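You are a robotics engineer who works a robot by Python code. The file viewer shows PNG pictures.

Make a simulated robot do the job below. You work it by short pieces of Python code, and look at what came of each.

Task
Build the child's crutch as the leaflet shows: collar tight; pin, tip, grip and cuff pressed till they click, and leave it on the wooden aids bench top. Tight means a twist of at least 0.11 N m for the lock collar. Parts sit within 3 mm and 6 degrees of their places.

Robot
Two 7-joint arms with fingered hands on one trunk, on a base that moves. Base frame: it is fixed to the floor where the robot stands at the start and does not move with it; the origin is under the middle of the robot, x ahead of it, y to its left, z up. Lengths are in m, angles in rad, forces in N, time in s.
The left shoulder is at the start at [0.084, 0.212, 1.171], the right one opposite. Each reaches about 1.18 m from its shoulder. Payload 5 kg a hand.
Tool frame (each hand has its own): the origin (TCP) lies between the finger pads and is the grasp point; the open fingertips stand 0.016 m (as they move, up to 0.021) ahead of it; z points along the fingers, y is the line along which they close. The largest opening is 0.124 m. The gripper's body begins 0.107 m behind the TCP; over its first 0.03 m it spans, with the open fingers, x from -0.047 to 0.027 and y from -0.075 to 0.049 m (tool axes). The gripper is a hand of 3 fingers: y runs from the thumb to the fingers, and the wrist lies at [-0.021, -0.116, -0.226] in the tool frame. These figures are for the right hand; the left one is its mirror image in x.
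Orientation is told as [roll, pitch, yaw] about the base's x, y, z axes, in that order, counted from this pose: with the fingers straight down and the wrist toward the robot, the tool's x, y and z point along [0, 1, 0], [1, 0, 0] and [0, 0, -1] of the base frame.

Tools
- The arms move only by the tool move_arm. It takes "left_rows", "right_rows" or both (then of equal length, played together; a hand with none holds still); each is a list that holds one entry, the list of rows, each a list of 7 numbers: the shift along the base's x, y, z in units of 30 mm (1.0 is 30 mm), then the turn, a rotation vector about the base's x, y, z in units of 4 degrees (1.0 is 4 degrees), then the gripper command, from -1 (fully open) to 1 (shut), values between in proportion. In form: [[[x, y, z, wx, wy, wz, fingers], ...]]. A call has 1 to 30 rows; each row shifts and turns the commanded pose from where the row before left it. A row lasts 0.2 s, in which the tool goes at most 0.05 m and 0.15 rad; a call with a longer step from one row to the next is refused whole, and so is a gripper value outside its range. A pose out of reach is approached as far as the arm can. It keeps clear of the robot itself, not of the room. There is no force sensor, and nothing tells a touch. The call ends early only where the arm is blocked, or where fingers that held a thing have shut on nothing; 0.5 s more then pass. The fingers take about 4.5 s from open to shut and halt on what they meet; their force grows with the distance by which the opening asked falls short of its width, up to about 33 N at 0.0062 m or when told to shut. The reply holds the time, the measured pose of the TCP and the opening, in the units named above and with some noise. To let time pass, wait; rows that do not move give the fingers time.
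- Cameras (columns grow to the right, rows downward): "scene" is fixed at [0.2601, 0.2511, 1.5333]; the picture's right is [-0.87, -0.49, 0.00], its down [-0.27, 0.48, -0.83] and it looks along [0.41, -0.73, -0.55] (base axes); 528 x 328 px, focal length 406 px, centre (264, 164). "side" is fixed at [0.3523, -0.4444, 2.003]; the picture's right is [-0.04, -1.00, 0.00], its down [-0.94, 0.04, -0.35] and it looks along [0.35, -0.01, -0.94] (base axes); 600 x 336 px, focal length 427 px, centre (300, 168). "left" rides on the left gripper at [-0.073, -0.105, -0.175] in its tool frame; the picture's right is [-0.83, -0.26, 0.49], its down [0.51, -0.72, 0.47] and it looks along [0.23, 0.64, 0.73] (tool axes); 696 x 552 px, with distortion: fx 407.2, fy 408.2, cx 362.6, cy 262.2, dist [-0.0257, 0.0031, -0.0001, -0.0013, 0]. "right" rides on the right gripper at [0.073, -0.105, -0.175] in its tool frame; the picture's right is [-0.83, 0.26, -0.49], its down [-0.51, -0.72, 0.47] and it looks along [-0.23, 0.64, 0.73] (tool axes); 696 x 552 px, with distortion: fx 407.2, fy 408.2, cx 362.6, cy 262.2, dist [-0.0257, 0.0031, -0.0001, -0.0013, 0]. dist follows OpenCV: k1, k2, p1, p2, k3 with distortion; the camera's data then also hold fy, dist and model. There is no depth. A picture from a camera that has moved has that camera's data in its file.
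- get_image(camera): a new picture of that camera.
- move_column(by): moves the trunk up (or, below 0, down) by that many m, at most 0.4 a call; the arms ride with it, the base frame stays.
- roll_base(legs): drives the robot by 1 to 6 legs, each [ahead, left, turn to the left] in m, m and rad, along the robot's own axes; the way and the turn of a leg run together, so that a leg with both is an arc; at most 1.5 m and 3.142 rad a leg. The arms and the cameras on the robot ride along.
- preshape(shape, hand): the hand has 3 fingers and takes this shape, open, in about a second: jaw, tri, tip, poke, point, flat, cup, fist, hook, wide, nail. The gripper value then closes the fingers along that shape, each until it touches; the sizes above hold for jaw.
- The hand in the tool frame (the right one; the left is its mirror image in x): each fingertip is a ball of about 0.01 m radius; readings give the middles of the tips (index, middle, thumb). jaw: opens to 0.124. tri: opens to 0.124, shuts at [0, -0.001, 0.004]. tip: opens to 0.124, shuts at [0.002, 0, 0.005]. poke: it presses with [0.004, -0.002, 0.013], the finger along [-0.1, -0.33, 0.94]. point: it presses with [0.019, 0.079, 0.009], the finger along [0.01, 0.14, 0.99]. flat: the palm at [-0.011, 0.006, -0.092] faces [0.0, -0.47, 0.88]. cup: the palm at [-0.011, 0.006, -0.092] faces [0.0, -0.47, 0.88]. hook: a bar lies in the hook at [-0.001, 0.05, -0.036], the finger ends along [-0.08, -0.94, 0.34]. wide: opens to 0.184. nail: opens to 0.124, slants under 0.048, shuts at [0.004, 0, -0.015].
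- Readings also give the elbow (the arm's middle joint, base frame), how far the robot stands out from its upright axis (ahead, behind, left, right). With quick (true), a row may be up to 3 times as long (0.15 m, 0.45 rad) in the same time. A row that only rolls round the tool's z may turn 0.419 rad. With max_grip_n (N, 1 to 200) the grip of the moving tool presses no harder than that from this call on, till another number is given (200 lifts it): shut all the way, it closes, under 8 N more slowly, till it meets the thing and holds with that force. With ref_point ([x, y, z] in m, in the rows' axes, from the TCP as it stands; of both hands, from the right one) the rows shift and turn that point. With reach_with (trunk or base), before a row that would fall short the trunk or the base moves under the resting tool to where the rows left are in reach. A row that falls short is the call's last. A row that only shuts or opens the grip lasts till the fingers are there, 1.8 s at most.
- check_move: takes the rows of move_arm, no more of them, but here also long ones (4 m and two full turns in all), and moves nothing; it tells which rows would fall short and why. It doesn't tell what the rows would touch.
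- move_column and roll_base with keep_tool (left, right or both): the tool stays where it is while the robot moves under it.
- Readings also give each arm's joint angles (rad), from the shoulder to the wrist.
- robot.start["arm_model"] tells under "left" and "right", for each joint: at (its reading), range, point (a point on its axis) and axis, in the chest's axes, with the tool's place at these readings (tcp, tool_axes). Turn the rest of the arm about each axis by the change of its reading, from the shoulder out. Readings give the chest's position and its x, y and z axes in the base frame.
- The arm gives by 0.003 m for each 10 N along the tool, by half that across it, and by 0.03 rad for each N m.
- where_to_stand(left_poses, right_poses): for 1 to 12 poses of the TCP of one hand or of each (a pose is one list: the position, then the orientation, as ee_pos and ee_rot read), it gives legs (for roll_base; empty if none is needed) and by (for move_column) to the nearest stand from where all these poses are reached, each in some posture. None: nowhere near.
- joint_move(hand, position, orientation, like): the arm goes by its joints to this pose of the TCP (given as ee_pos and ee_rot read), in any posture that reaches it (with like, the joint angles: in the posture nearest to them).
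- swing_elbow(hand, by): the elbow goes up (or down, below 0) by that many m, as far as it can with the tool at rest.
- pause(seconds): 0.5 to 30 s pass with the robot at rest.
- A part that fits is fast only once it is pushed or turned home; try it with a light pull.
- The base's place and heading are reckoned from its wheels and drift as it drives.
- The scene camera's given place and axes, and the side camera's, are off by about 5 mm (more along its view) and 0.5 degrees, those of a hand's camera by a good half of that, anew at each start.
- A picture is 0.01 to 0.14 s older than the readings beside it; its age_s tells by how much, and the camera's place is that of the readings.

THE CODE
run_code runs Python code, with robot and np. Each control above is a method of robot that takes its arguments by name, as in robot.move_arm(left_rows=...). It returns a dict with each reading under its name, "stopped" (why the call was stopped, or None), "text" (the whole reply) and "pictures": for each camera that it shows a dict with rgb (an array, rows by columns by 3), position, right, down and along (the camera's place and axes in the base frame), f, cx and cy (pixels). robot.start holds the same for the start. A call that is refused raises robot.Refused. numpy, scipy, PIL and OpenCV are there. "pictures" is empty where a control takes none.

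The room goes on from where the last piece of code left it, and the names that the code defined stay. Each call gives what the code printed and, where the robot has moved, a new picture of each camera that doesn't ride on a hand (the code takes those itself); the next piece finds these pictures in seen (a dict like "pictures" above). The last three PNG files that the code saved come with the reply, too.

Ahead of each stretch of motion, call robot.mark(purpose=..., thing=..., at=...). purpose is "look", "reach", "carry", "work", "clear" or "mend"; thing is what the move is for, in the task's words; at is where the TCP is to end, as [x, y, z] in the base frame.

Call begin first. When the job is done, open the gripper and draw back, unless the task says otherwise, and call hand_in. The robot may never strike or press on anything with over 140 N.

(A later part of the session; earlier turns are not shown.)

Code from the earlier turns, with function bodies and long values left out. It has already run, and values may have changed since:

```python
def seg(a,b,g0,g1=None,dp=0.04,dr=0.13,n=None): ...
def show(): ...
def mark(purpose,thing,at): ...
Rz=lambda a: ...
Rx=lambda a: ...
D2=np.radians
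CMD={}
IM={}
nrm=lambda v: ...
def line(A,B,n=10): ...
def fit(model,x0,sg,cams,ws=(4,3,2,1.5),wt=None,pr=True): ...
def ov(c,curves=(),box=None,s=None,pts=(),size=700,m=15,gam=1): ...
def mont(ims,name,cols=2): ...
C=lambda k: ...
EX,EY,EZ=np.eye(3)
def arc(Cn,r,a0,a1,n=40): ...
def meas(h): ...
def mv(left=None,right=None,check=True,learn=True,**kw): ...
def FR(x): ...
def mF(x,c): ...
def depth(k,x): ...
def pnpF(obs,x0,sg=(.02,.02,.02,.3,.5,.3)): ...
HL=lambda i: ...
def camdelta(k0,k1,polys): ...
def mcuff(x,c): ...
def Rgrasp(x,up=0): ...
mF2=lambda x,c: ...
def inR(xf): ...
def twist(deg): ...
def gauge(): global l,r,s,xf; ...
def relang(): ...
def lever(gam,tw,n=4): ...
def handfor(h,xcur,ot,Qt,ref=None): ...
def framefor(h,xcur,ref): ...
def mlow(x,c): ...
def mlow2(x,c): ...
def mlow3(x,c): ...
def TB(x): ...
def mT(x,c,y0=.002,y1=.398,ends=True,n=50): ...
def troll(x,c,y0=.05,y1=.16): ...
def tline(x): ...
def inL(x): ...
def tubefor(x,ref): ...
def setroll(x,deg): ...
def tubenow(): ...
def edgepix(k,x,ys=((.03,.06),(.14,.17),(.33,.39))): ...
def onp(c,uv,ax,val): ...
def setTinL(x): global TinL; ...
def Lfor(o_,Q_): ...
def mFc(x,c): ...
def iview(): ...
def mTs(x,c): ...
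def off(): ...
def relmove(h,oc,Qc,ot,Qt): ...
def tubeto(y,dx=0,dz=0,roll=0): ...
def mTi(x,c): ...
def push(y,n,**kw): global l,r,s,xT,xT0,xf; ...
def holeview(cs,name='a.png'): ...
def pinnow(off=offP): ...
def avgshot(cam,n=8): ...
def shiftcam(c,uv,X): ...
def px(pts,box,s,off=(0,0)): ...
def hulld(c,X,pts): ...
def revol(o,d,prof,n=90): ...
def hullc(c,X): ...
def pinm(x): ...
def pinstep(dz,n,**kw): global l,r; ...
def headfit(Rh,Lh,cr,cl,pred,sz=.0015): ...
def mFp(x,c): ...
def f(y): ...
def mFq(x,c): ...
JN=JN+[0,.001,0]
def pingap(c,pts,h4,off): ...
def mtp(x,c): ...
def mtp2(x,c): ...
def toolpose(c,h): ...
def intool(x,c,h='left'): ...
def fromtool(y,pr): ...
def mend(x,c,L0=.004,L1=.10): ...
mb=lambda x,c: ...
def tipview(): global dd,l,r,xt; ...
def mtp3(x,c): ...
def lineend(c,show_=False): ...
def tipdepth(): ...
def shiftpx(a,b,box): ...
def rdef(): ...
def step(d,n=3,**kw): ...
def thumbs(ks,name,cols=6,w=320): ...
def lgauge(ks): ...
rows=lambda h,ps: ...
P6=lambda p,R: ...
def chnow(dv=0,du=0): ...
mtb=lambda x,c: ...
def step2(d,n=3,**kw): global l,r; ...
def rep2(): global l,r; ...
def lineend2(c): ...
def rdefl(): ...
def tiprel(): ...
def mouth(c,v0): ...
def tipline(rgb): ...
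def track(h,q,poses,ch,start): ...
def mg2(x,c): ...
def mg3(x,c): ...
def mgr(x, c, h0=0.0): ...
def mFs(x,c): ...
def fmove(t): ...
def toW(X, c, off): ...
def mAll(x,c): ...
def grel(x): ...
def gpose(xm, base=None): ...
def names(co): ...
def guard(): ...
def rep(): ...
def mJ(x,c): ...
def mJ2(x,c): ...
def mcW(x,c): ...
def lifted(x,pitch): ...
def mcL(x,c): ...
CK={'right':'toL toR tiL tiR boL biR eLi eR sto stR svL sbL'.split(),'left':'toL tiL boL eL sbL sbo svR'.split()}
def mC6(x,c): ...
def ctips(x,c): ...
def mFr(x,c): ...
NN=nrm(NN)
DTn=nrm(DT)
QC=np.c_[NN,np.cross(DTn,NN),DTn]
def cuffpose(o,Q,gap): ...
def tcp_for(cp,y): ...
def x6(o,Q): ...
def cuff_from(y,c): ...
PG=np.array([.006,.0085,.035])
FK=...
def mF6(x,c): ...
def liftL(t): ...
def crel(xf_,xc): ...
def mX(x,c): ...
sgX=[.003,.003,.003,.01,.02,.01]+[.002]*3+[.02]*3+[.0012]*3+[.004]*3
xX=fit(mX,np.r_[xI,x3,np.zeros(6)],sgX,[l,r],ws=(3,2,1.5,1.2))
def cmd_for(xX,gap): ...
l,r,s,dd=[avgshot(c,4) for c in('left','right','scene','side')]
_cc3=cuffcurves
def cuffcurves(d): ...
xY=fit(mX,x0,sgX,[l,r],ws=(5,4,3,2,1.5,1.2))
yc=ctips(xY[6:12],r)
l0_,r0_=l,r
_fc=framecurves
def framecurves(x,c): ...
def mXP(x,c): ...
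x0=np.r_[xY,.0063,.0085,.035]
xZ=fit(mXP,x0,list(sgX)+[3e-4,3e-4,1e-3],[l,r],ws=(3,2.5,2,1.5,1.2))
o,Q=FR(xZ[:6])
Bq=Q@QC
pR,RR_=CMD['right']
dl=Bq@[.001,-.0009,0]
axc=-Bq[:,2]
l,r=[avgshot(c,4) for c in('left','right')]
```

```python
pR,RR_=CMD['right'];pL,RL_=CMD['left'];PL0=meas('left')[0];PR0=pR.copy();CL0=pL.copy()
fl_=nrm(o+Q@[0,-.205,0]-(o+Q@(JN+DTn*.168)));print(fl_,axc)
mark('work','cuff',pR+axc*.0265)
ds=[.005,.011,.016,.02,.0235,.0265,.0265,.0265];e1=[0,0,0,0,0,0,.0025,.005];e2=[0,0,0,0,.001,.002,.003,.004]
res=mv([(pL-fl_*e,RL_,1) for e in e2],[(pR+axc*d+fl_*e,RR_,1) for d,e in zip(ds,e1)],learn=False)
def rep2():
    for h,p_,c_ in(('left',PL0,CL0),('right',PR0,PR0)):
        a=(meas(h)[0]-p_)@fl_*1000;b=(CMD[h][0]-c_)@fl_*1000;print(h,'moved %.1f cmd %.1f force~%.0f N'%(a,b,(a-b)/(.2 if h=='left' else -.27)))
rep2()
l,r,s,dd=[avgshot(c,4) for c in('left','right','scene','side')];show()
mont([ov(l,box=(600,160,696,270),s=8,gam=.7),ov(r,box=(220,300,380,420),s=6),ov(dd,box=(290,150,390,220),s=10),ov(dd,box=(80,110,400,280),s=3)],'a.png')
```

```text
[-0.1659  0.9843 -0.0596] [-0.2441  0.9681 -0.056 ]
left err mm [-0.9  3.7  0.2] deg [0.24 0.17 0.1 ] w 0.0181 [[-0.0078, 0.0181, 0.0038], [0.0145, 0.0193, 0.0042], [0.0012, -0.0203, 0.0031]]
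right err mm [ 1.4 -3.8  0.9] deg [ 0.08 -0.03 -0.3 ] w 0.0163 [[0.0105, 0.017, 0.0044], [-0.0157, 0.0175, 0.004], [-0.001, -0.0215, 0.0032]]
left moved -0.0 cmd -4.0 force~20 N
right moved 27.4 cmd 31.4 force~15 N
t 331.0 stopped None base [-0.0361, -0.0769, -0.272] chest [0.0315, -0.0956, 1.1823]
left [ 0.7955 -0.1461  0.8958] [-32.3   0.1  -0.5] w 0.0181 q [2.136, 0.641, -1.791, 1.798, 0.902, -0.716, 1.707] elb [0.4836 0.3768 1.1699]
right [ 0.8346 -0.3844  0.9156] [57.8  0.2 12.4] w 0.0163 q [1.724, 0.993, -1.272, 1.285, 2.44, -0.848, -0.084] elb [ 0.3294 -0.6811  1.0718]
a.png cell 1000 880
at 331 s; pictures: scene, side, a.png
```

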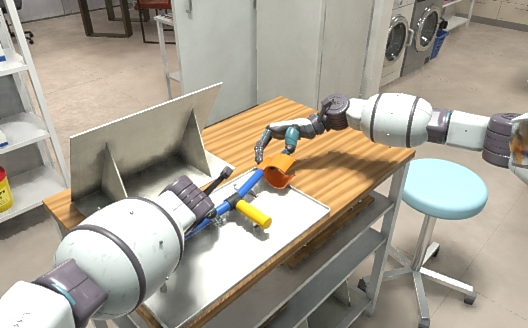

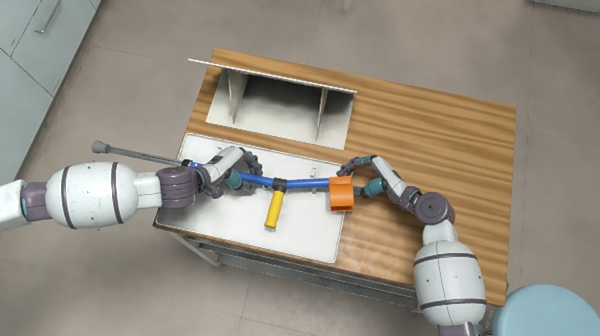

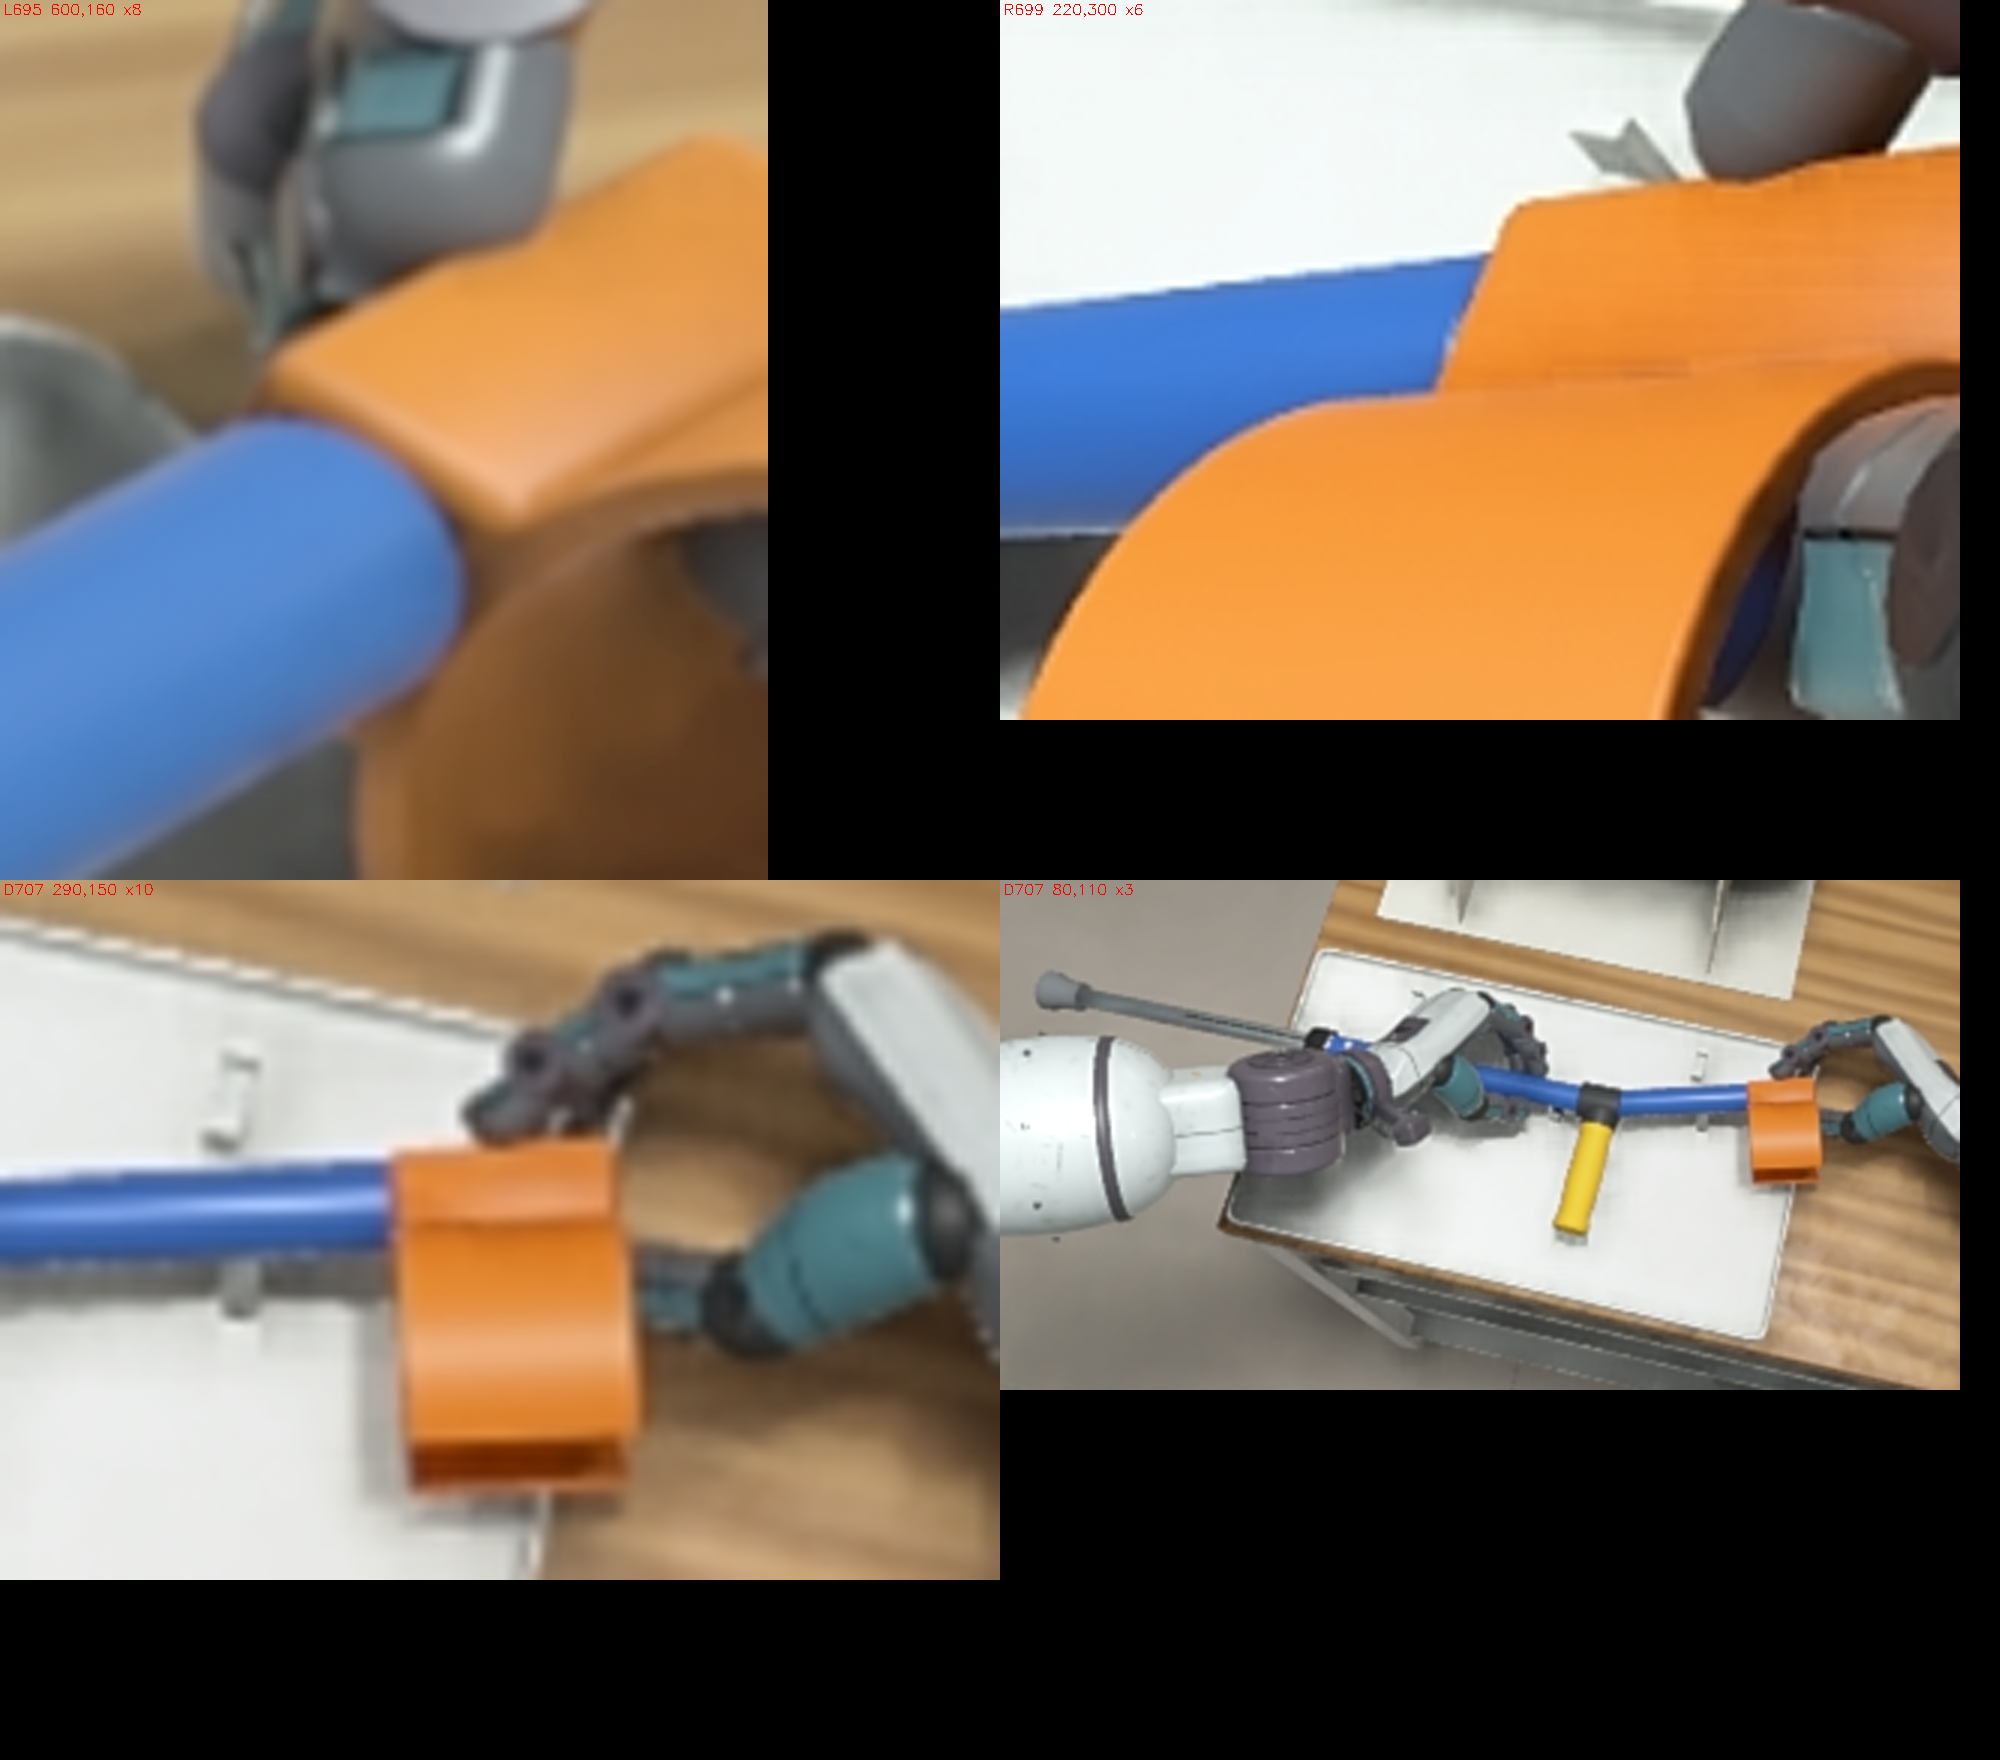

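```python
_cc4=cuffcurves
def cuffcurves(d):
    c_=_cc4(d);ro,ri,sx,sw,H,ea,zs=d;c_.update(boA=arc([0,0,-H],ro,-115,-35,20),biB=arc([0,0,-H],ri,35,70,10),svL3=line([sx,sw,-.02],[sx,sw,-.003],8),stLt=line([sx-.012,sw,zs],[sx-.002,sw,zs],6));return c_
FK['left']='maina mainb topa topb g1a g1b g2a g2b end gm'.split();CK['left']='svL2 svL3 boA stLt'.split()
FK['right']='topsa topb g1a g1b g2a g2b gm'.split()
def cufffit(xprev,gap):
    x0=xprev[:18].copy();x0[6:12]=fit(mC6,cuff_from(yc,r),[.003,.003,.003,.04,.04,.04],[r],ws=(8,6,4,3,2,1.5),pr=False)
    x=fit(mX,x0,sgX,[l,r],ws=(6,4,3,2,1.5,1.2));crel(x[:6],x[6:12]);return x
x5=cufffit(xZ,0);yc=ctips(x5[6:12],r);l5,r5,d5=l,r,dd
pR,RR_=CMD['right'];pL,RL_=CMD['left']
res=mv([(pL-fl_*e,RL_,1) for e in(.001,.002,.003)],[(pR+fl_*e,RR_,1) for e in(.002,.004,.005)],learn=False);rep2()
l,r,s,dd=[avgshot(c,4) for c in('left','right','scene','side')]
x6_=cufffit(x5,0);yc=ctips(x6_[6:12],r)
mont([ov(l5,mX(x5,l5),box=(600,160,696,290),s=7,gam=.7),ov(r5,box=(250,315,350,385),s=9),ov(l,mX(x6_,l),box=(600,160,696,290),s=7,gam=.7),ov(r,box=(250,315,350,385),s=9)],'a.png')
```

```text
fit [ 0.7995  0.0589  0.8803 -0.0706  0.0013 -0.023   0.7918 -0.4149  0.9135  1.4923  0.1912  0.1707 -0.0016 -0.0005  0.0003  0.0013 -0.0022  0.0013] sd(e-3) [0.54 0.28 1.08 3.07 2.68 1.66 0.05 0.11 0.12 1.03 1.77 1.64 0.23 0.38 0.29 2.86 2.85 1.62] n 363 med 0.18
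mouth rel. peg root (in-plane, up, gap) mm [ 0.75 -0.49  0.59] rot deg [-0.02 -0.34 -0.17]
tips in cuff mm [array([ 65.5,  12. , -28.1]), array([ 66.2, -10.9, -15.3]), array([ 27.1,   1.7, -22.2])]
left err mm [-0.6  6.6 -0.7] deg [0.25 0.25 0.25] w 0.018 [[-0.0066, 0.0175, 0.0034], [0.0151, 0.018, 0.0049], [0.0015, -0.0209, 0.003]]
right err mm [ 1.1 -7.3  1.8] deg [ 0.14 -0.15 -0.27] w 0.017 [[0.0079, 0.016, 0.0049], [-0.017, 0.0163, 0.0044], [-0.0019, -0.0224, 0.0028]]
left moved -0.1 cmd -7.0 force~35 N
right moved 29.0 cmd 36.4 force~28 N
fit [ 0.799   0.0597  0.8799 -0.0712 -0.0043 -0.0243  0.7908 -0.4142  0.913   1.4934  0.1872  0.1753 -0.0001 -0.0003 -0.0001  0.002  -0.0017  0.0024] sd(e-3) [0.54 0.28 1.08 3.09 2.73 1.67 0.05 0.11 0.12 1.04 1.83 1.64 0.24 0.38 0.3  2.86 2.88 1.62] n 357 med 0.23
mouth rel. peg root (in-plane, up, gap) mm [ 0.91 -0.67  0.79] rot deg [ 0.11 -0.24 -0.14]
tips in cuff mm [array([ 65.2,  10.2, -28.7]), array([ 65.6, -11.5, -16.4]), array([ 26.8,   2.1, -22.8])]
a.png cell 900 910
at 332 s; pictures: scene, side, a.png
```

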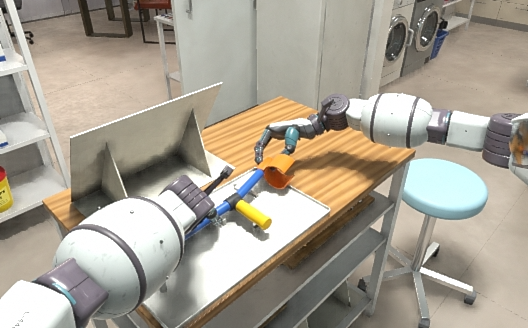

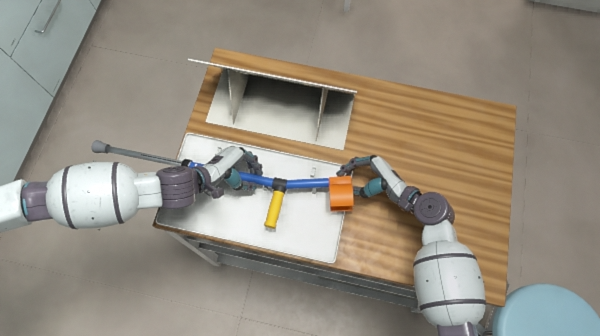

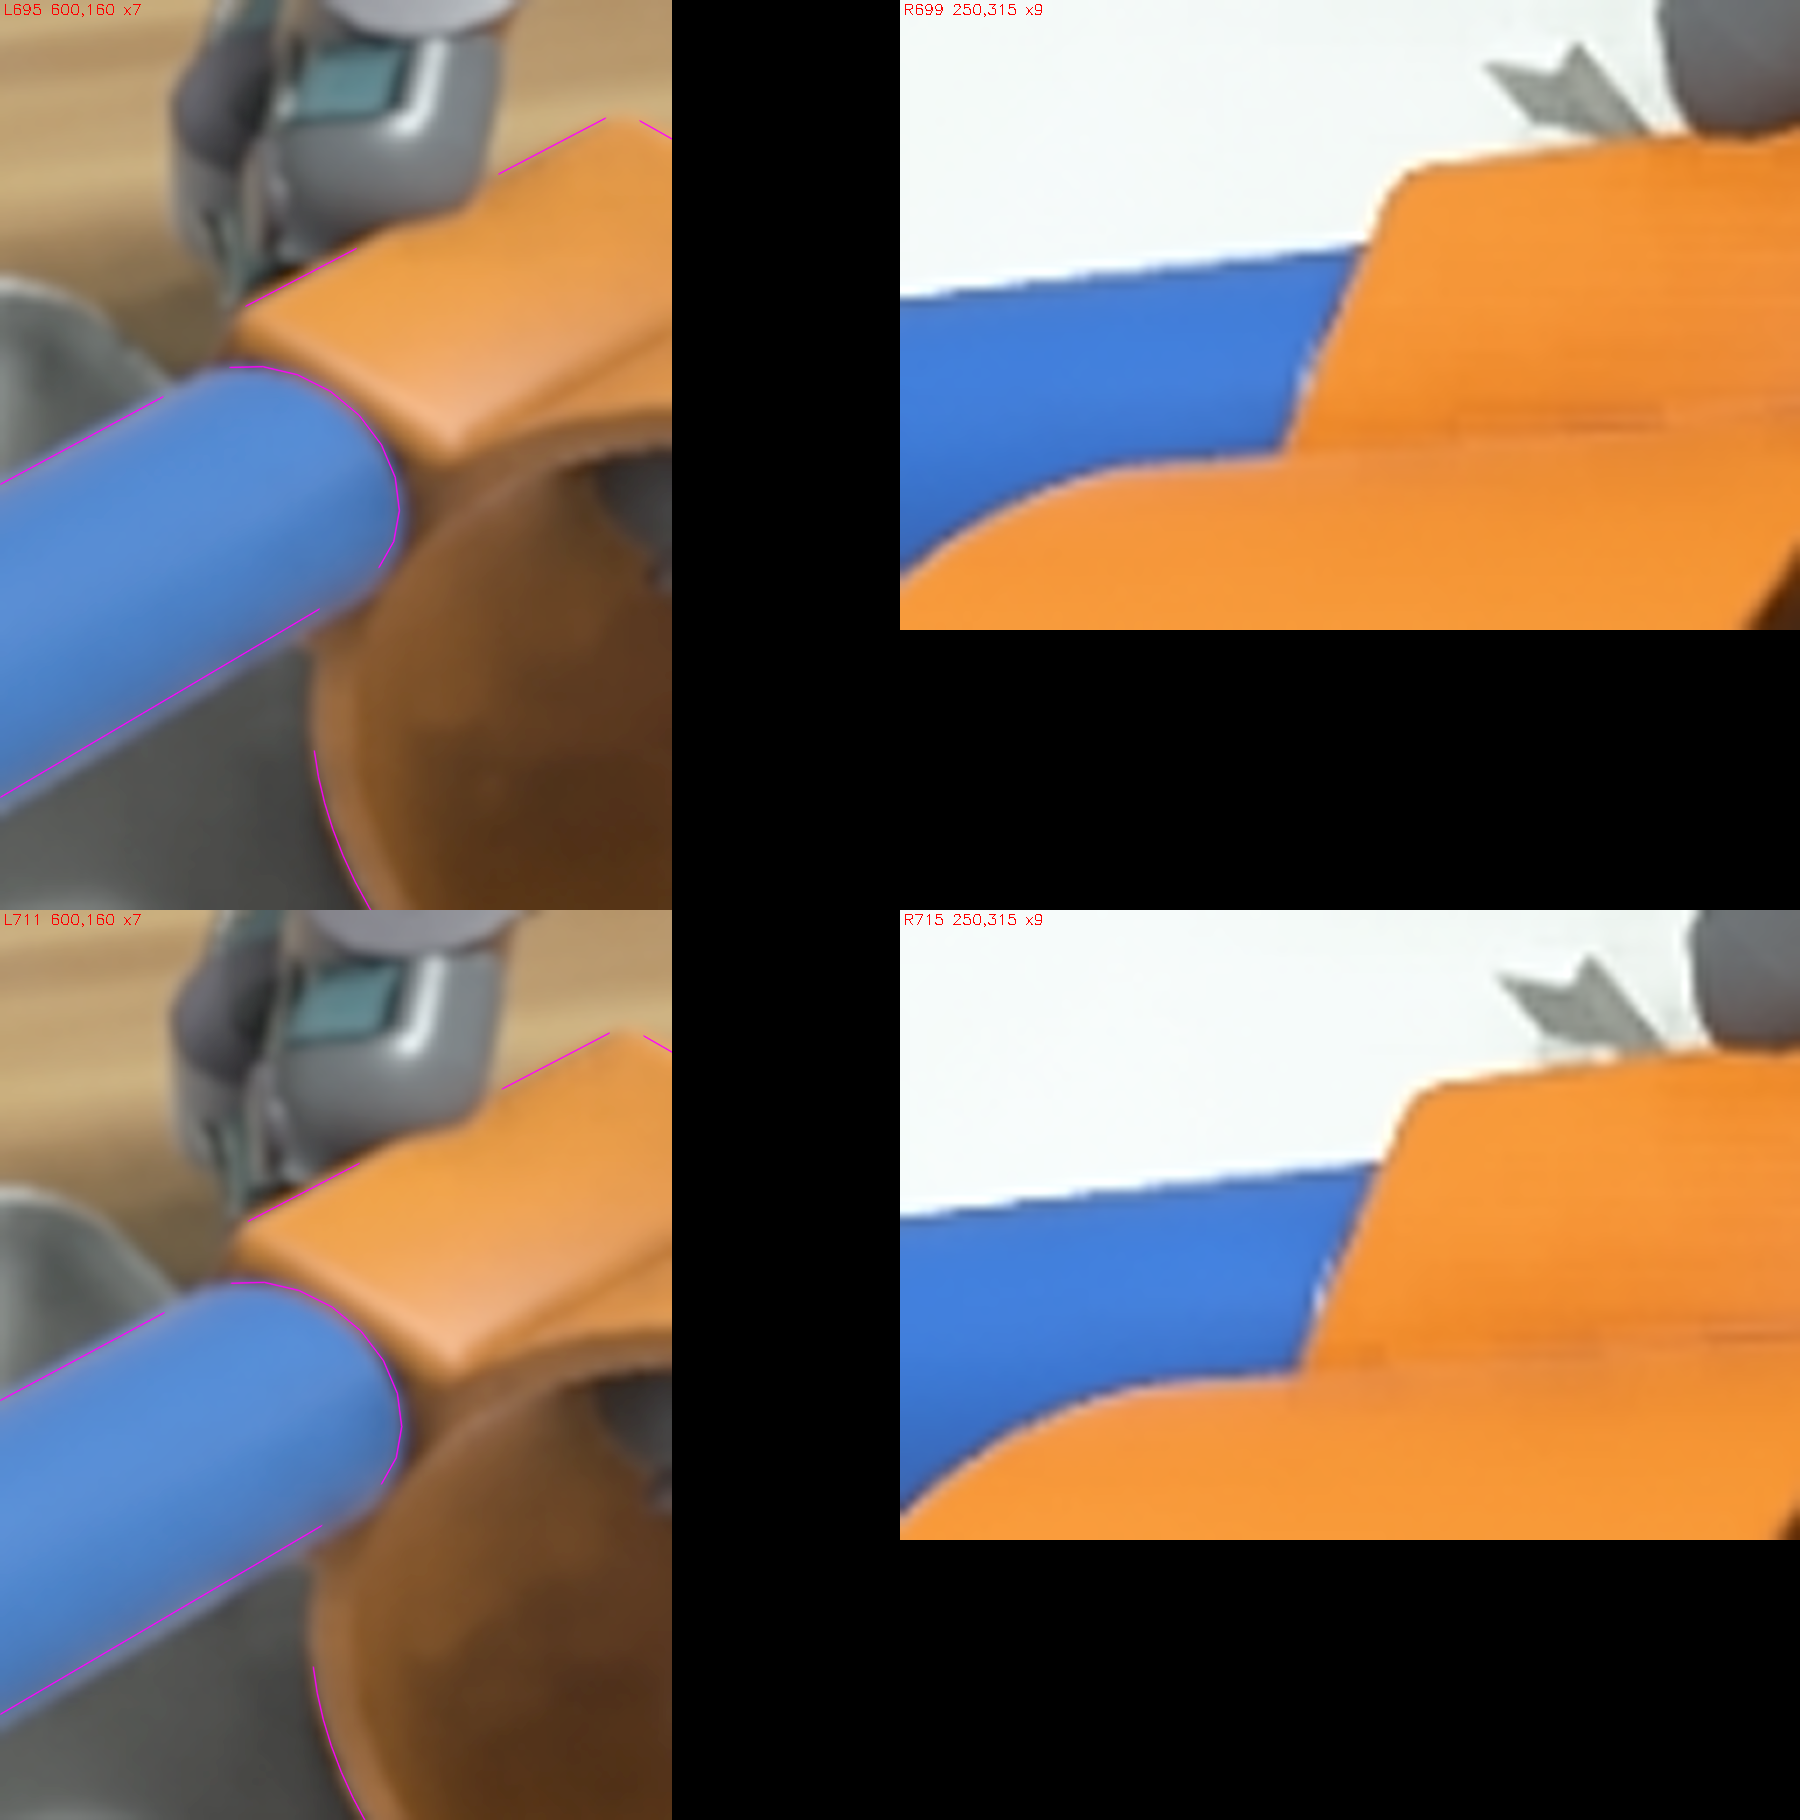

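```python
pR,RR_=CMD['right'];pL,RL_=CMD['left'];l6,r6=l,r
res=mv([(pL+fl_*e,RL_,1) for e in(.003,.006,.008,.0095)],[(pR-fl_*e,RR_,1) for e in(.0045,.009,.012,.014)],learn=False);rep2()
l,r,s,dd=[avgshot(c,4) for c in('left','right','scene','side')]
x7=cufffit(x6_,0);yc=ctips(x7[6:12],r);show()
mont([ov(l6,box=(600,160,696,290),s=7,gam=.7),ov(r6,box=(250,315,350,385),s=9),ov(l,box=(600,160,696,290),s=7,gam=.7),ov(r,box=(250,315,350,385),s=9)],'a.png')
```

```text
left err mm [-0.4 -2.1  0. ] deg [ 0.01  0.17 -0.4 ] w 0.0172 [[-0.008, 0.019, 0.0054], [0.0151, 0.0189, 0.0049], [-0.0001, -0.0199, 0.0026]]
right err mm [-0.3  3.5 -0.6] deg [0.34 0.06 0.2 ] w 0.0166 [[0.0078, 0.0173, 0.0053], [-0.017, 0.0163, 0.0044], [0.0003, -0.022, 0.0031]]
left moved 0.8 cmd 2.5 force~-9 N
right moved 26.0 cmd 22.4 force~-13 N
fit [ 0.7989  0.058   0.8797 -0.0721  0.0239 -0.0241  0.7915 -0.4161  0.9132  1.4972  0.211   0.1536 -0.0008 -0.0002 -0.0001  0.0032 -0.001   0.0029] sd(e-3) [0.52 0.28 1.06 3.01 2.65 1.63 0.05 0.11 0.12 1.06 1.83 1.7  0.23 0.39 0.29 2.83 2.77 1.57] n 355 med 0.2
mouth rel. peg root (in-plane, up, gap) mm [ 0.92 -0.77  0.9 ] rot deg [ 0.19 -0.18 -0.2 ]
tips in cuff mm [array([ 67.1,   9.9, -27.3]), array([ 66.8, -11.5, -14.7]), array([ 28. ,   2.8, -22.2])]
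t 333.0 stopped None base [-0.0361, -0.0769, -0.272] chest [0.0318, -0.0956, 1.1823]
left [ 0.7946 -0.1444  0.8949] [-32.5   0.2  -1. ] w 0.0172 q [2.131, 0.644, -1.787, 1.799, 0.908, -0.709, 1.695] elb [0.4832 0.3805 1.1687]
right [ 0.8356 -0.3857  0.9147] [58.   0.3 12.9] w 0.0166 q [1.717, 0.988, -1.26, 1.272, 2.44, -0.864, -0.091] elb [ 0.3324 -0.6829  1.0674]
a.png cell 900 910
at 333 s; pictures: scene, side, a.png
```

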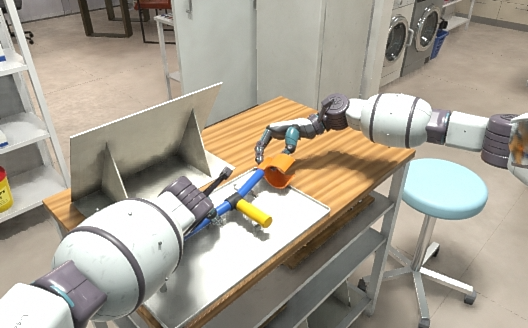

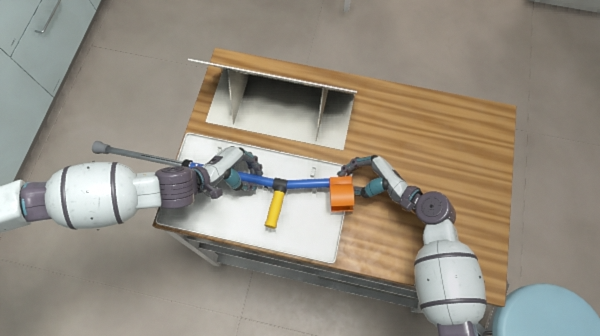

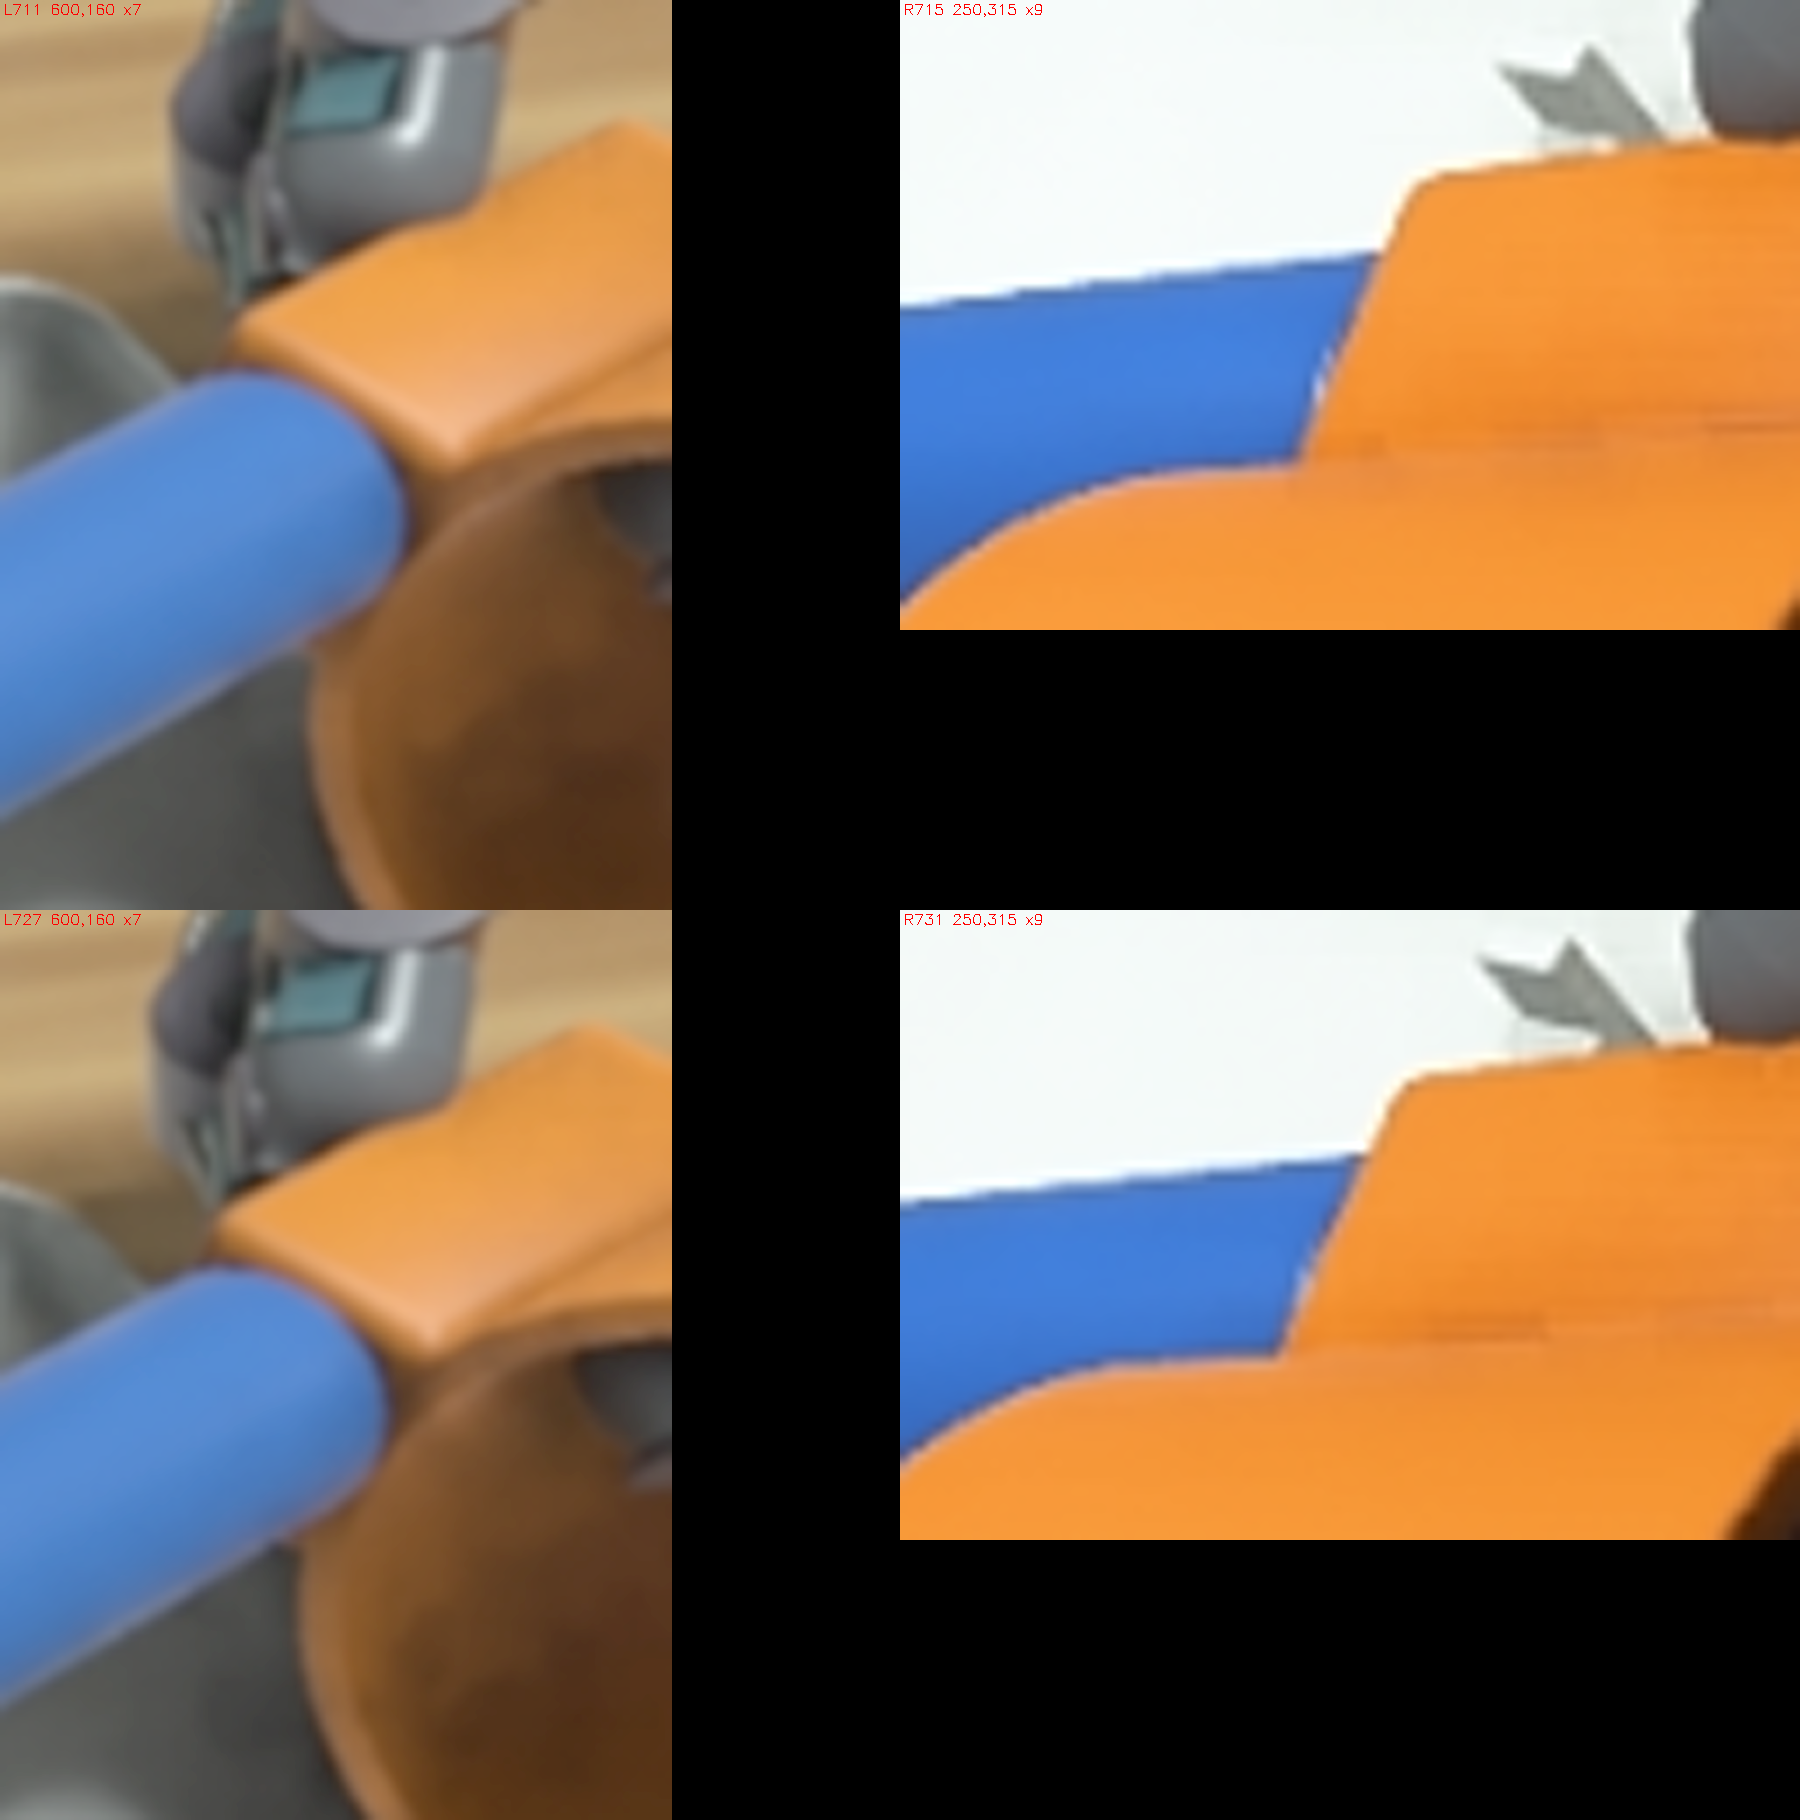

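```python
tests=np.array([(u,v,z) for u in(-.45,-.15,.15) for v in(-.5,-.8,-1.1,-1.35) for z in(0,.5,1.)])
best=[]
for k in IM:
    if k[0] in 'LR':
        try: c=C(k)
        except Exception: continue
        d=(tests-c['position']);zc=d@c['along'];xr=d@c['right']/zc;yr=d@c['down']/zc
        ok=(zc>0)&(xr>-.88)&(xr<.82)&(np.abs(yr)<.66)
        if ok.sum(): best.append((ok.sum(),k,c['position'].round(2),c['along'].round(1)))
best.sort(key=lambda b:-b[0]);sel=[]
for b in best:
    if all(np.linalg.norm(b[2]-q[2])>.1 or np.linalg.norm(b[3]-q[3])>.3 for q in sel): sel.append(b)
print(sel[:8])
def vis(c,X):
    d=X-c['position'];zc=d@c['along'];return X[(zc>.1)&(np.abs(d@c['right']/zc)<1.)&(np.abs(d@c['down']/zc)<.8)]
foot=[line([-.45,-.4,0],[-.45,-1.05,0],30),line([-.45,-1.05,0],[.25,-1.05,0],30),line([.25,-1.05,0],[.35,-.4,0],30)]
if sel: mont([ov(C(b[1]),[v for v in(vis(C(b[1]),X) for X in foot) if len(v)>1],box=(0,0,696,552),s=1) for b in sel[:6]],'a.png',2)
yawF=-51;Qf=Rz(D2(yawF))@Rx(D2(-1.5));of=np.array([.668,-.785,.888])-Qf@[-.013,-.417,0]
def outline(o,Q):
    oc,Qc=cuffpose(o,Q,0);cs=[line([0,.287,0],JN,30),line(JN,JN+DTn*.19),line(JN,JN-EX*.125),line([-.019,.287,0],[.019,.287,0]),line([-.014,.243,0],[.014,.243,0])]
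    return [X@Q.T+o for X in cs]+[arc([0,0,z],.0377,-137,137)@Qc.T+oc for z in(0,-.06)]
bench=[np.array([(.618,-.845,.85),(1.212,-.845,.85),(1.212,.11,.85),(.618,.11,.85),(.618,-.845,.85)]),np.array([(.952,-.358,.852),(1.14,-.358,.852),(.993,-.358,1.115),(.993,.061,1.115)])]
mont([ov(dd,outline(of,Qf)+bench,box=(140,30,600,336),s=3),ov(s,outline(of,Qf)+bench,box=(40,70,528,328),s=3)],'b.png',1)
```

```text
[(np.int64(36), 'L15', array([0.92, 0.28, 1.05]), array([-0.7, -0.7, -0.2])), (np.int64(35), 'L12', array([0.91, 0.33, 0.92]), array([-0.7, -0.7,  0.1])), (np.int64(26), 'L55', array([ 0.77, -0.08,  1.08]), array([-0.6, -0.2, -0.7])), (np.int64(24), 'L10', array([0.89, 0.34, 1.11]), array([-0.4, -0.6, -0.7])), (np.int64(12), 'L32', array([0.86, 0.2 , 1.2 ]), array([-0.1, -0.4, -0.9])), (np.int64(12), 'L458', array([0.59, 0.  , 0.91]), array([ 0.1, -1. , -0.1])), (np.int64(2), 'L34', array([0.73, 0.29, 0.99]), array([ 0.2, -0.9,  0.3])), (np.int64(1), 'L53', array([0.7 , 0.3 , 1.21]), array([ 0.4, -0.7, -0.6]))]
a.png cell 696 552
b.png cell 1464 918
at 333 s; pictures: a.png, b.png
```

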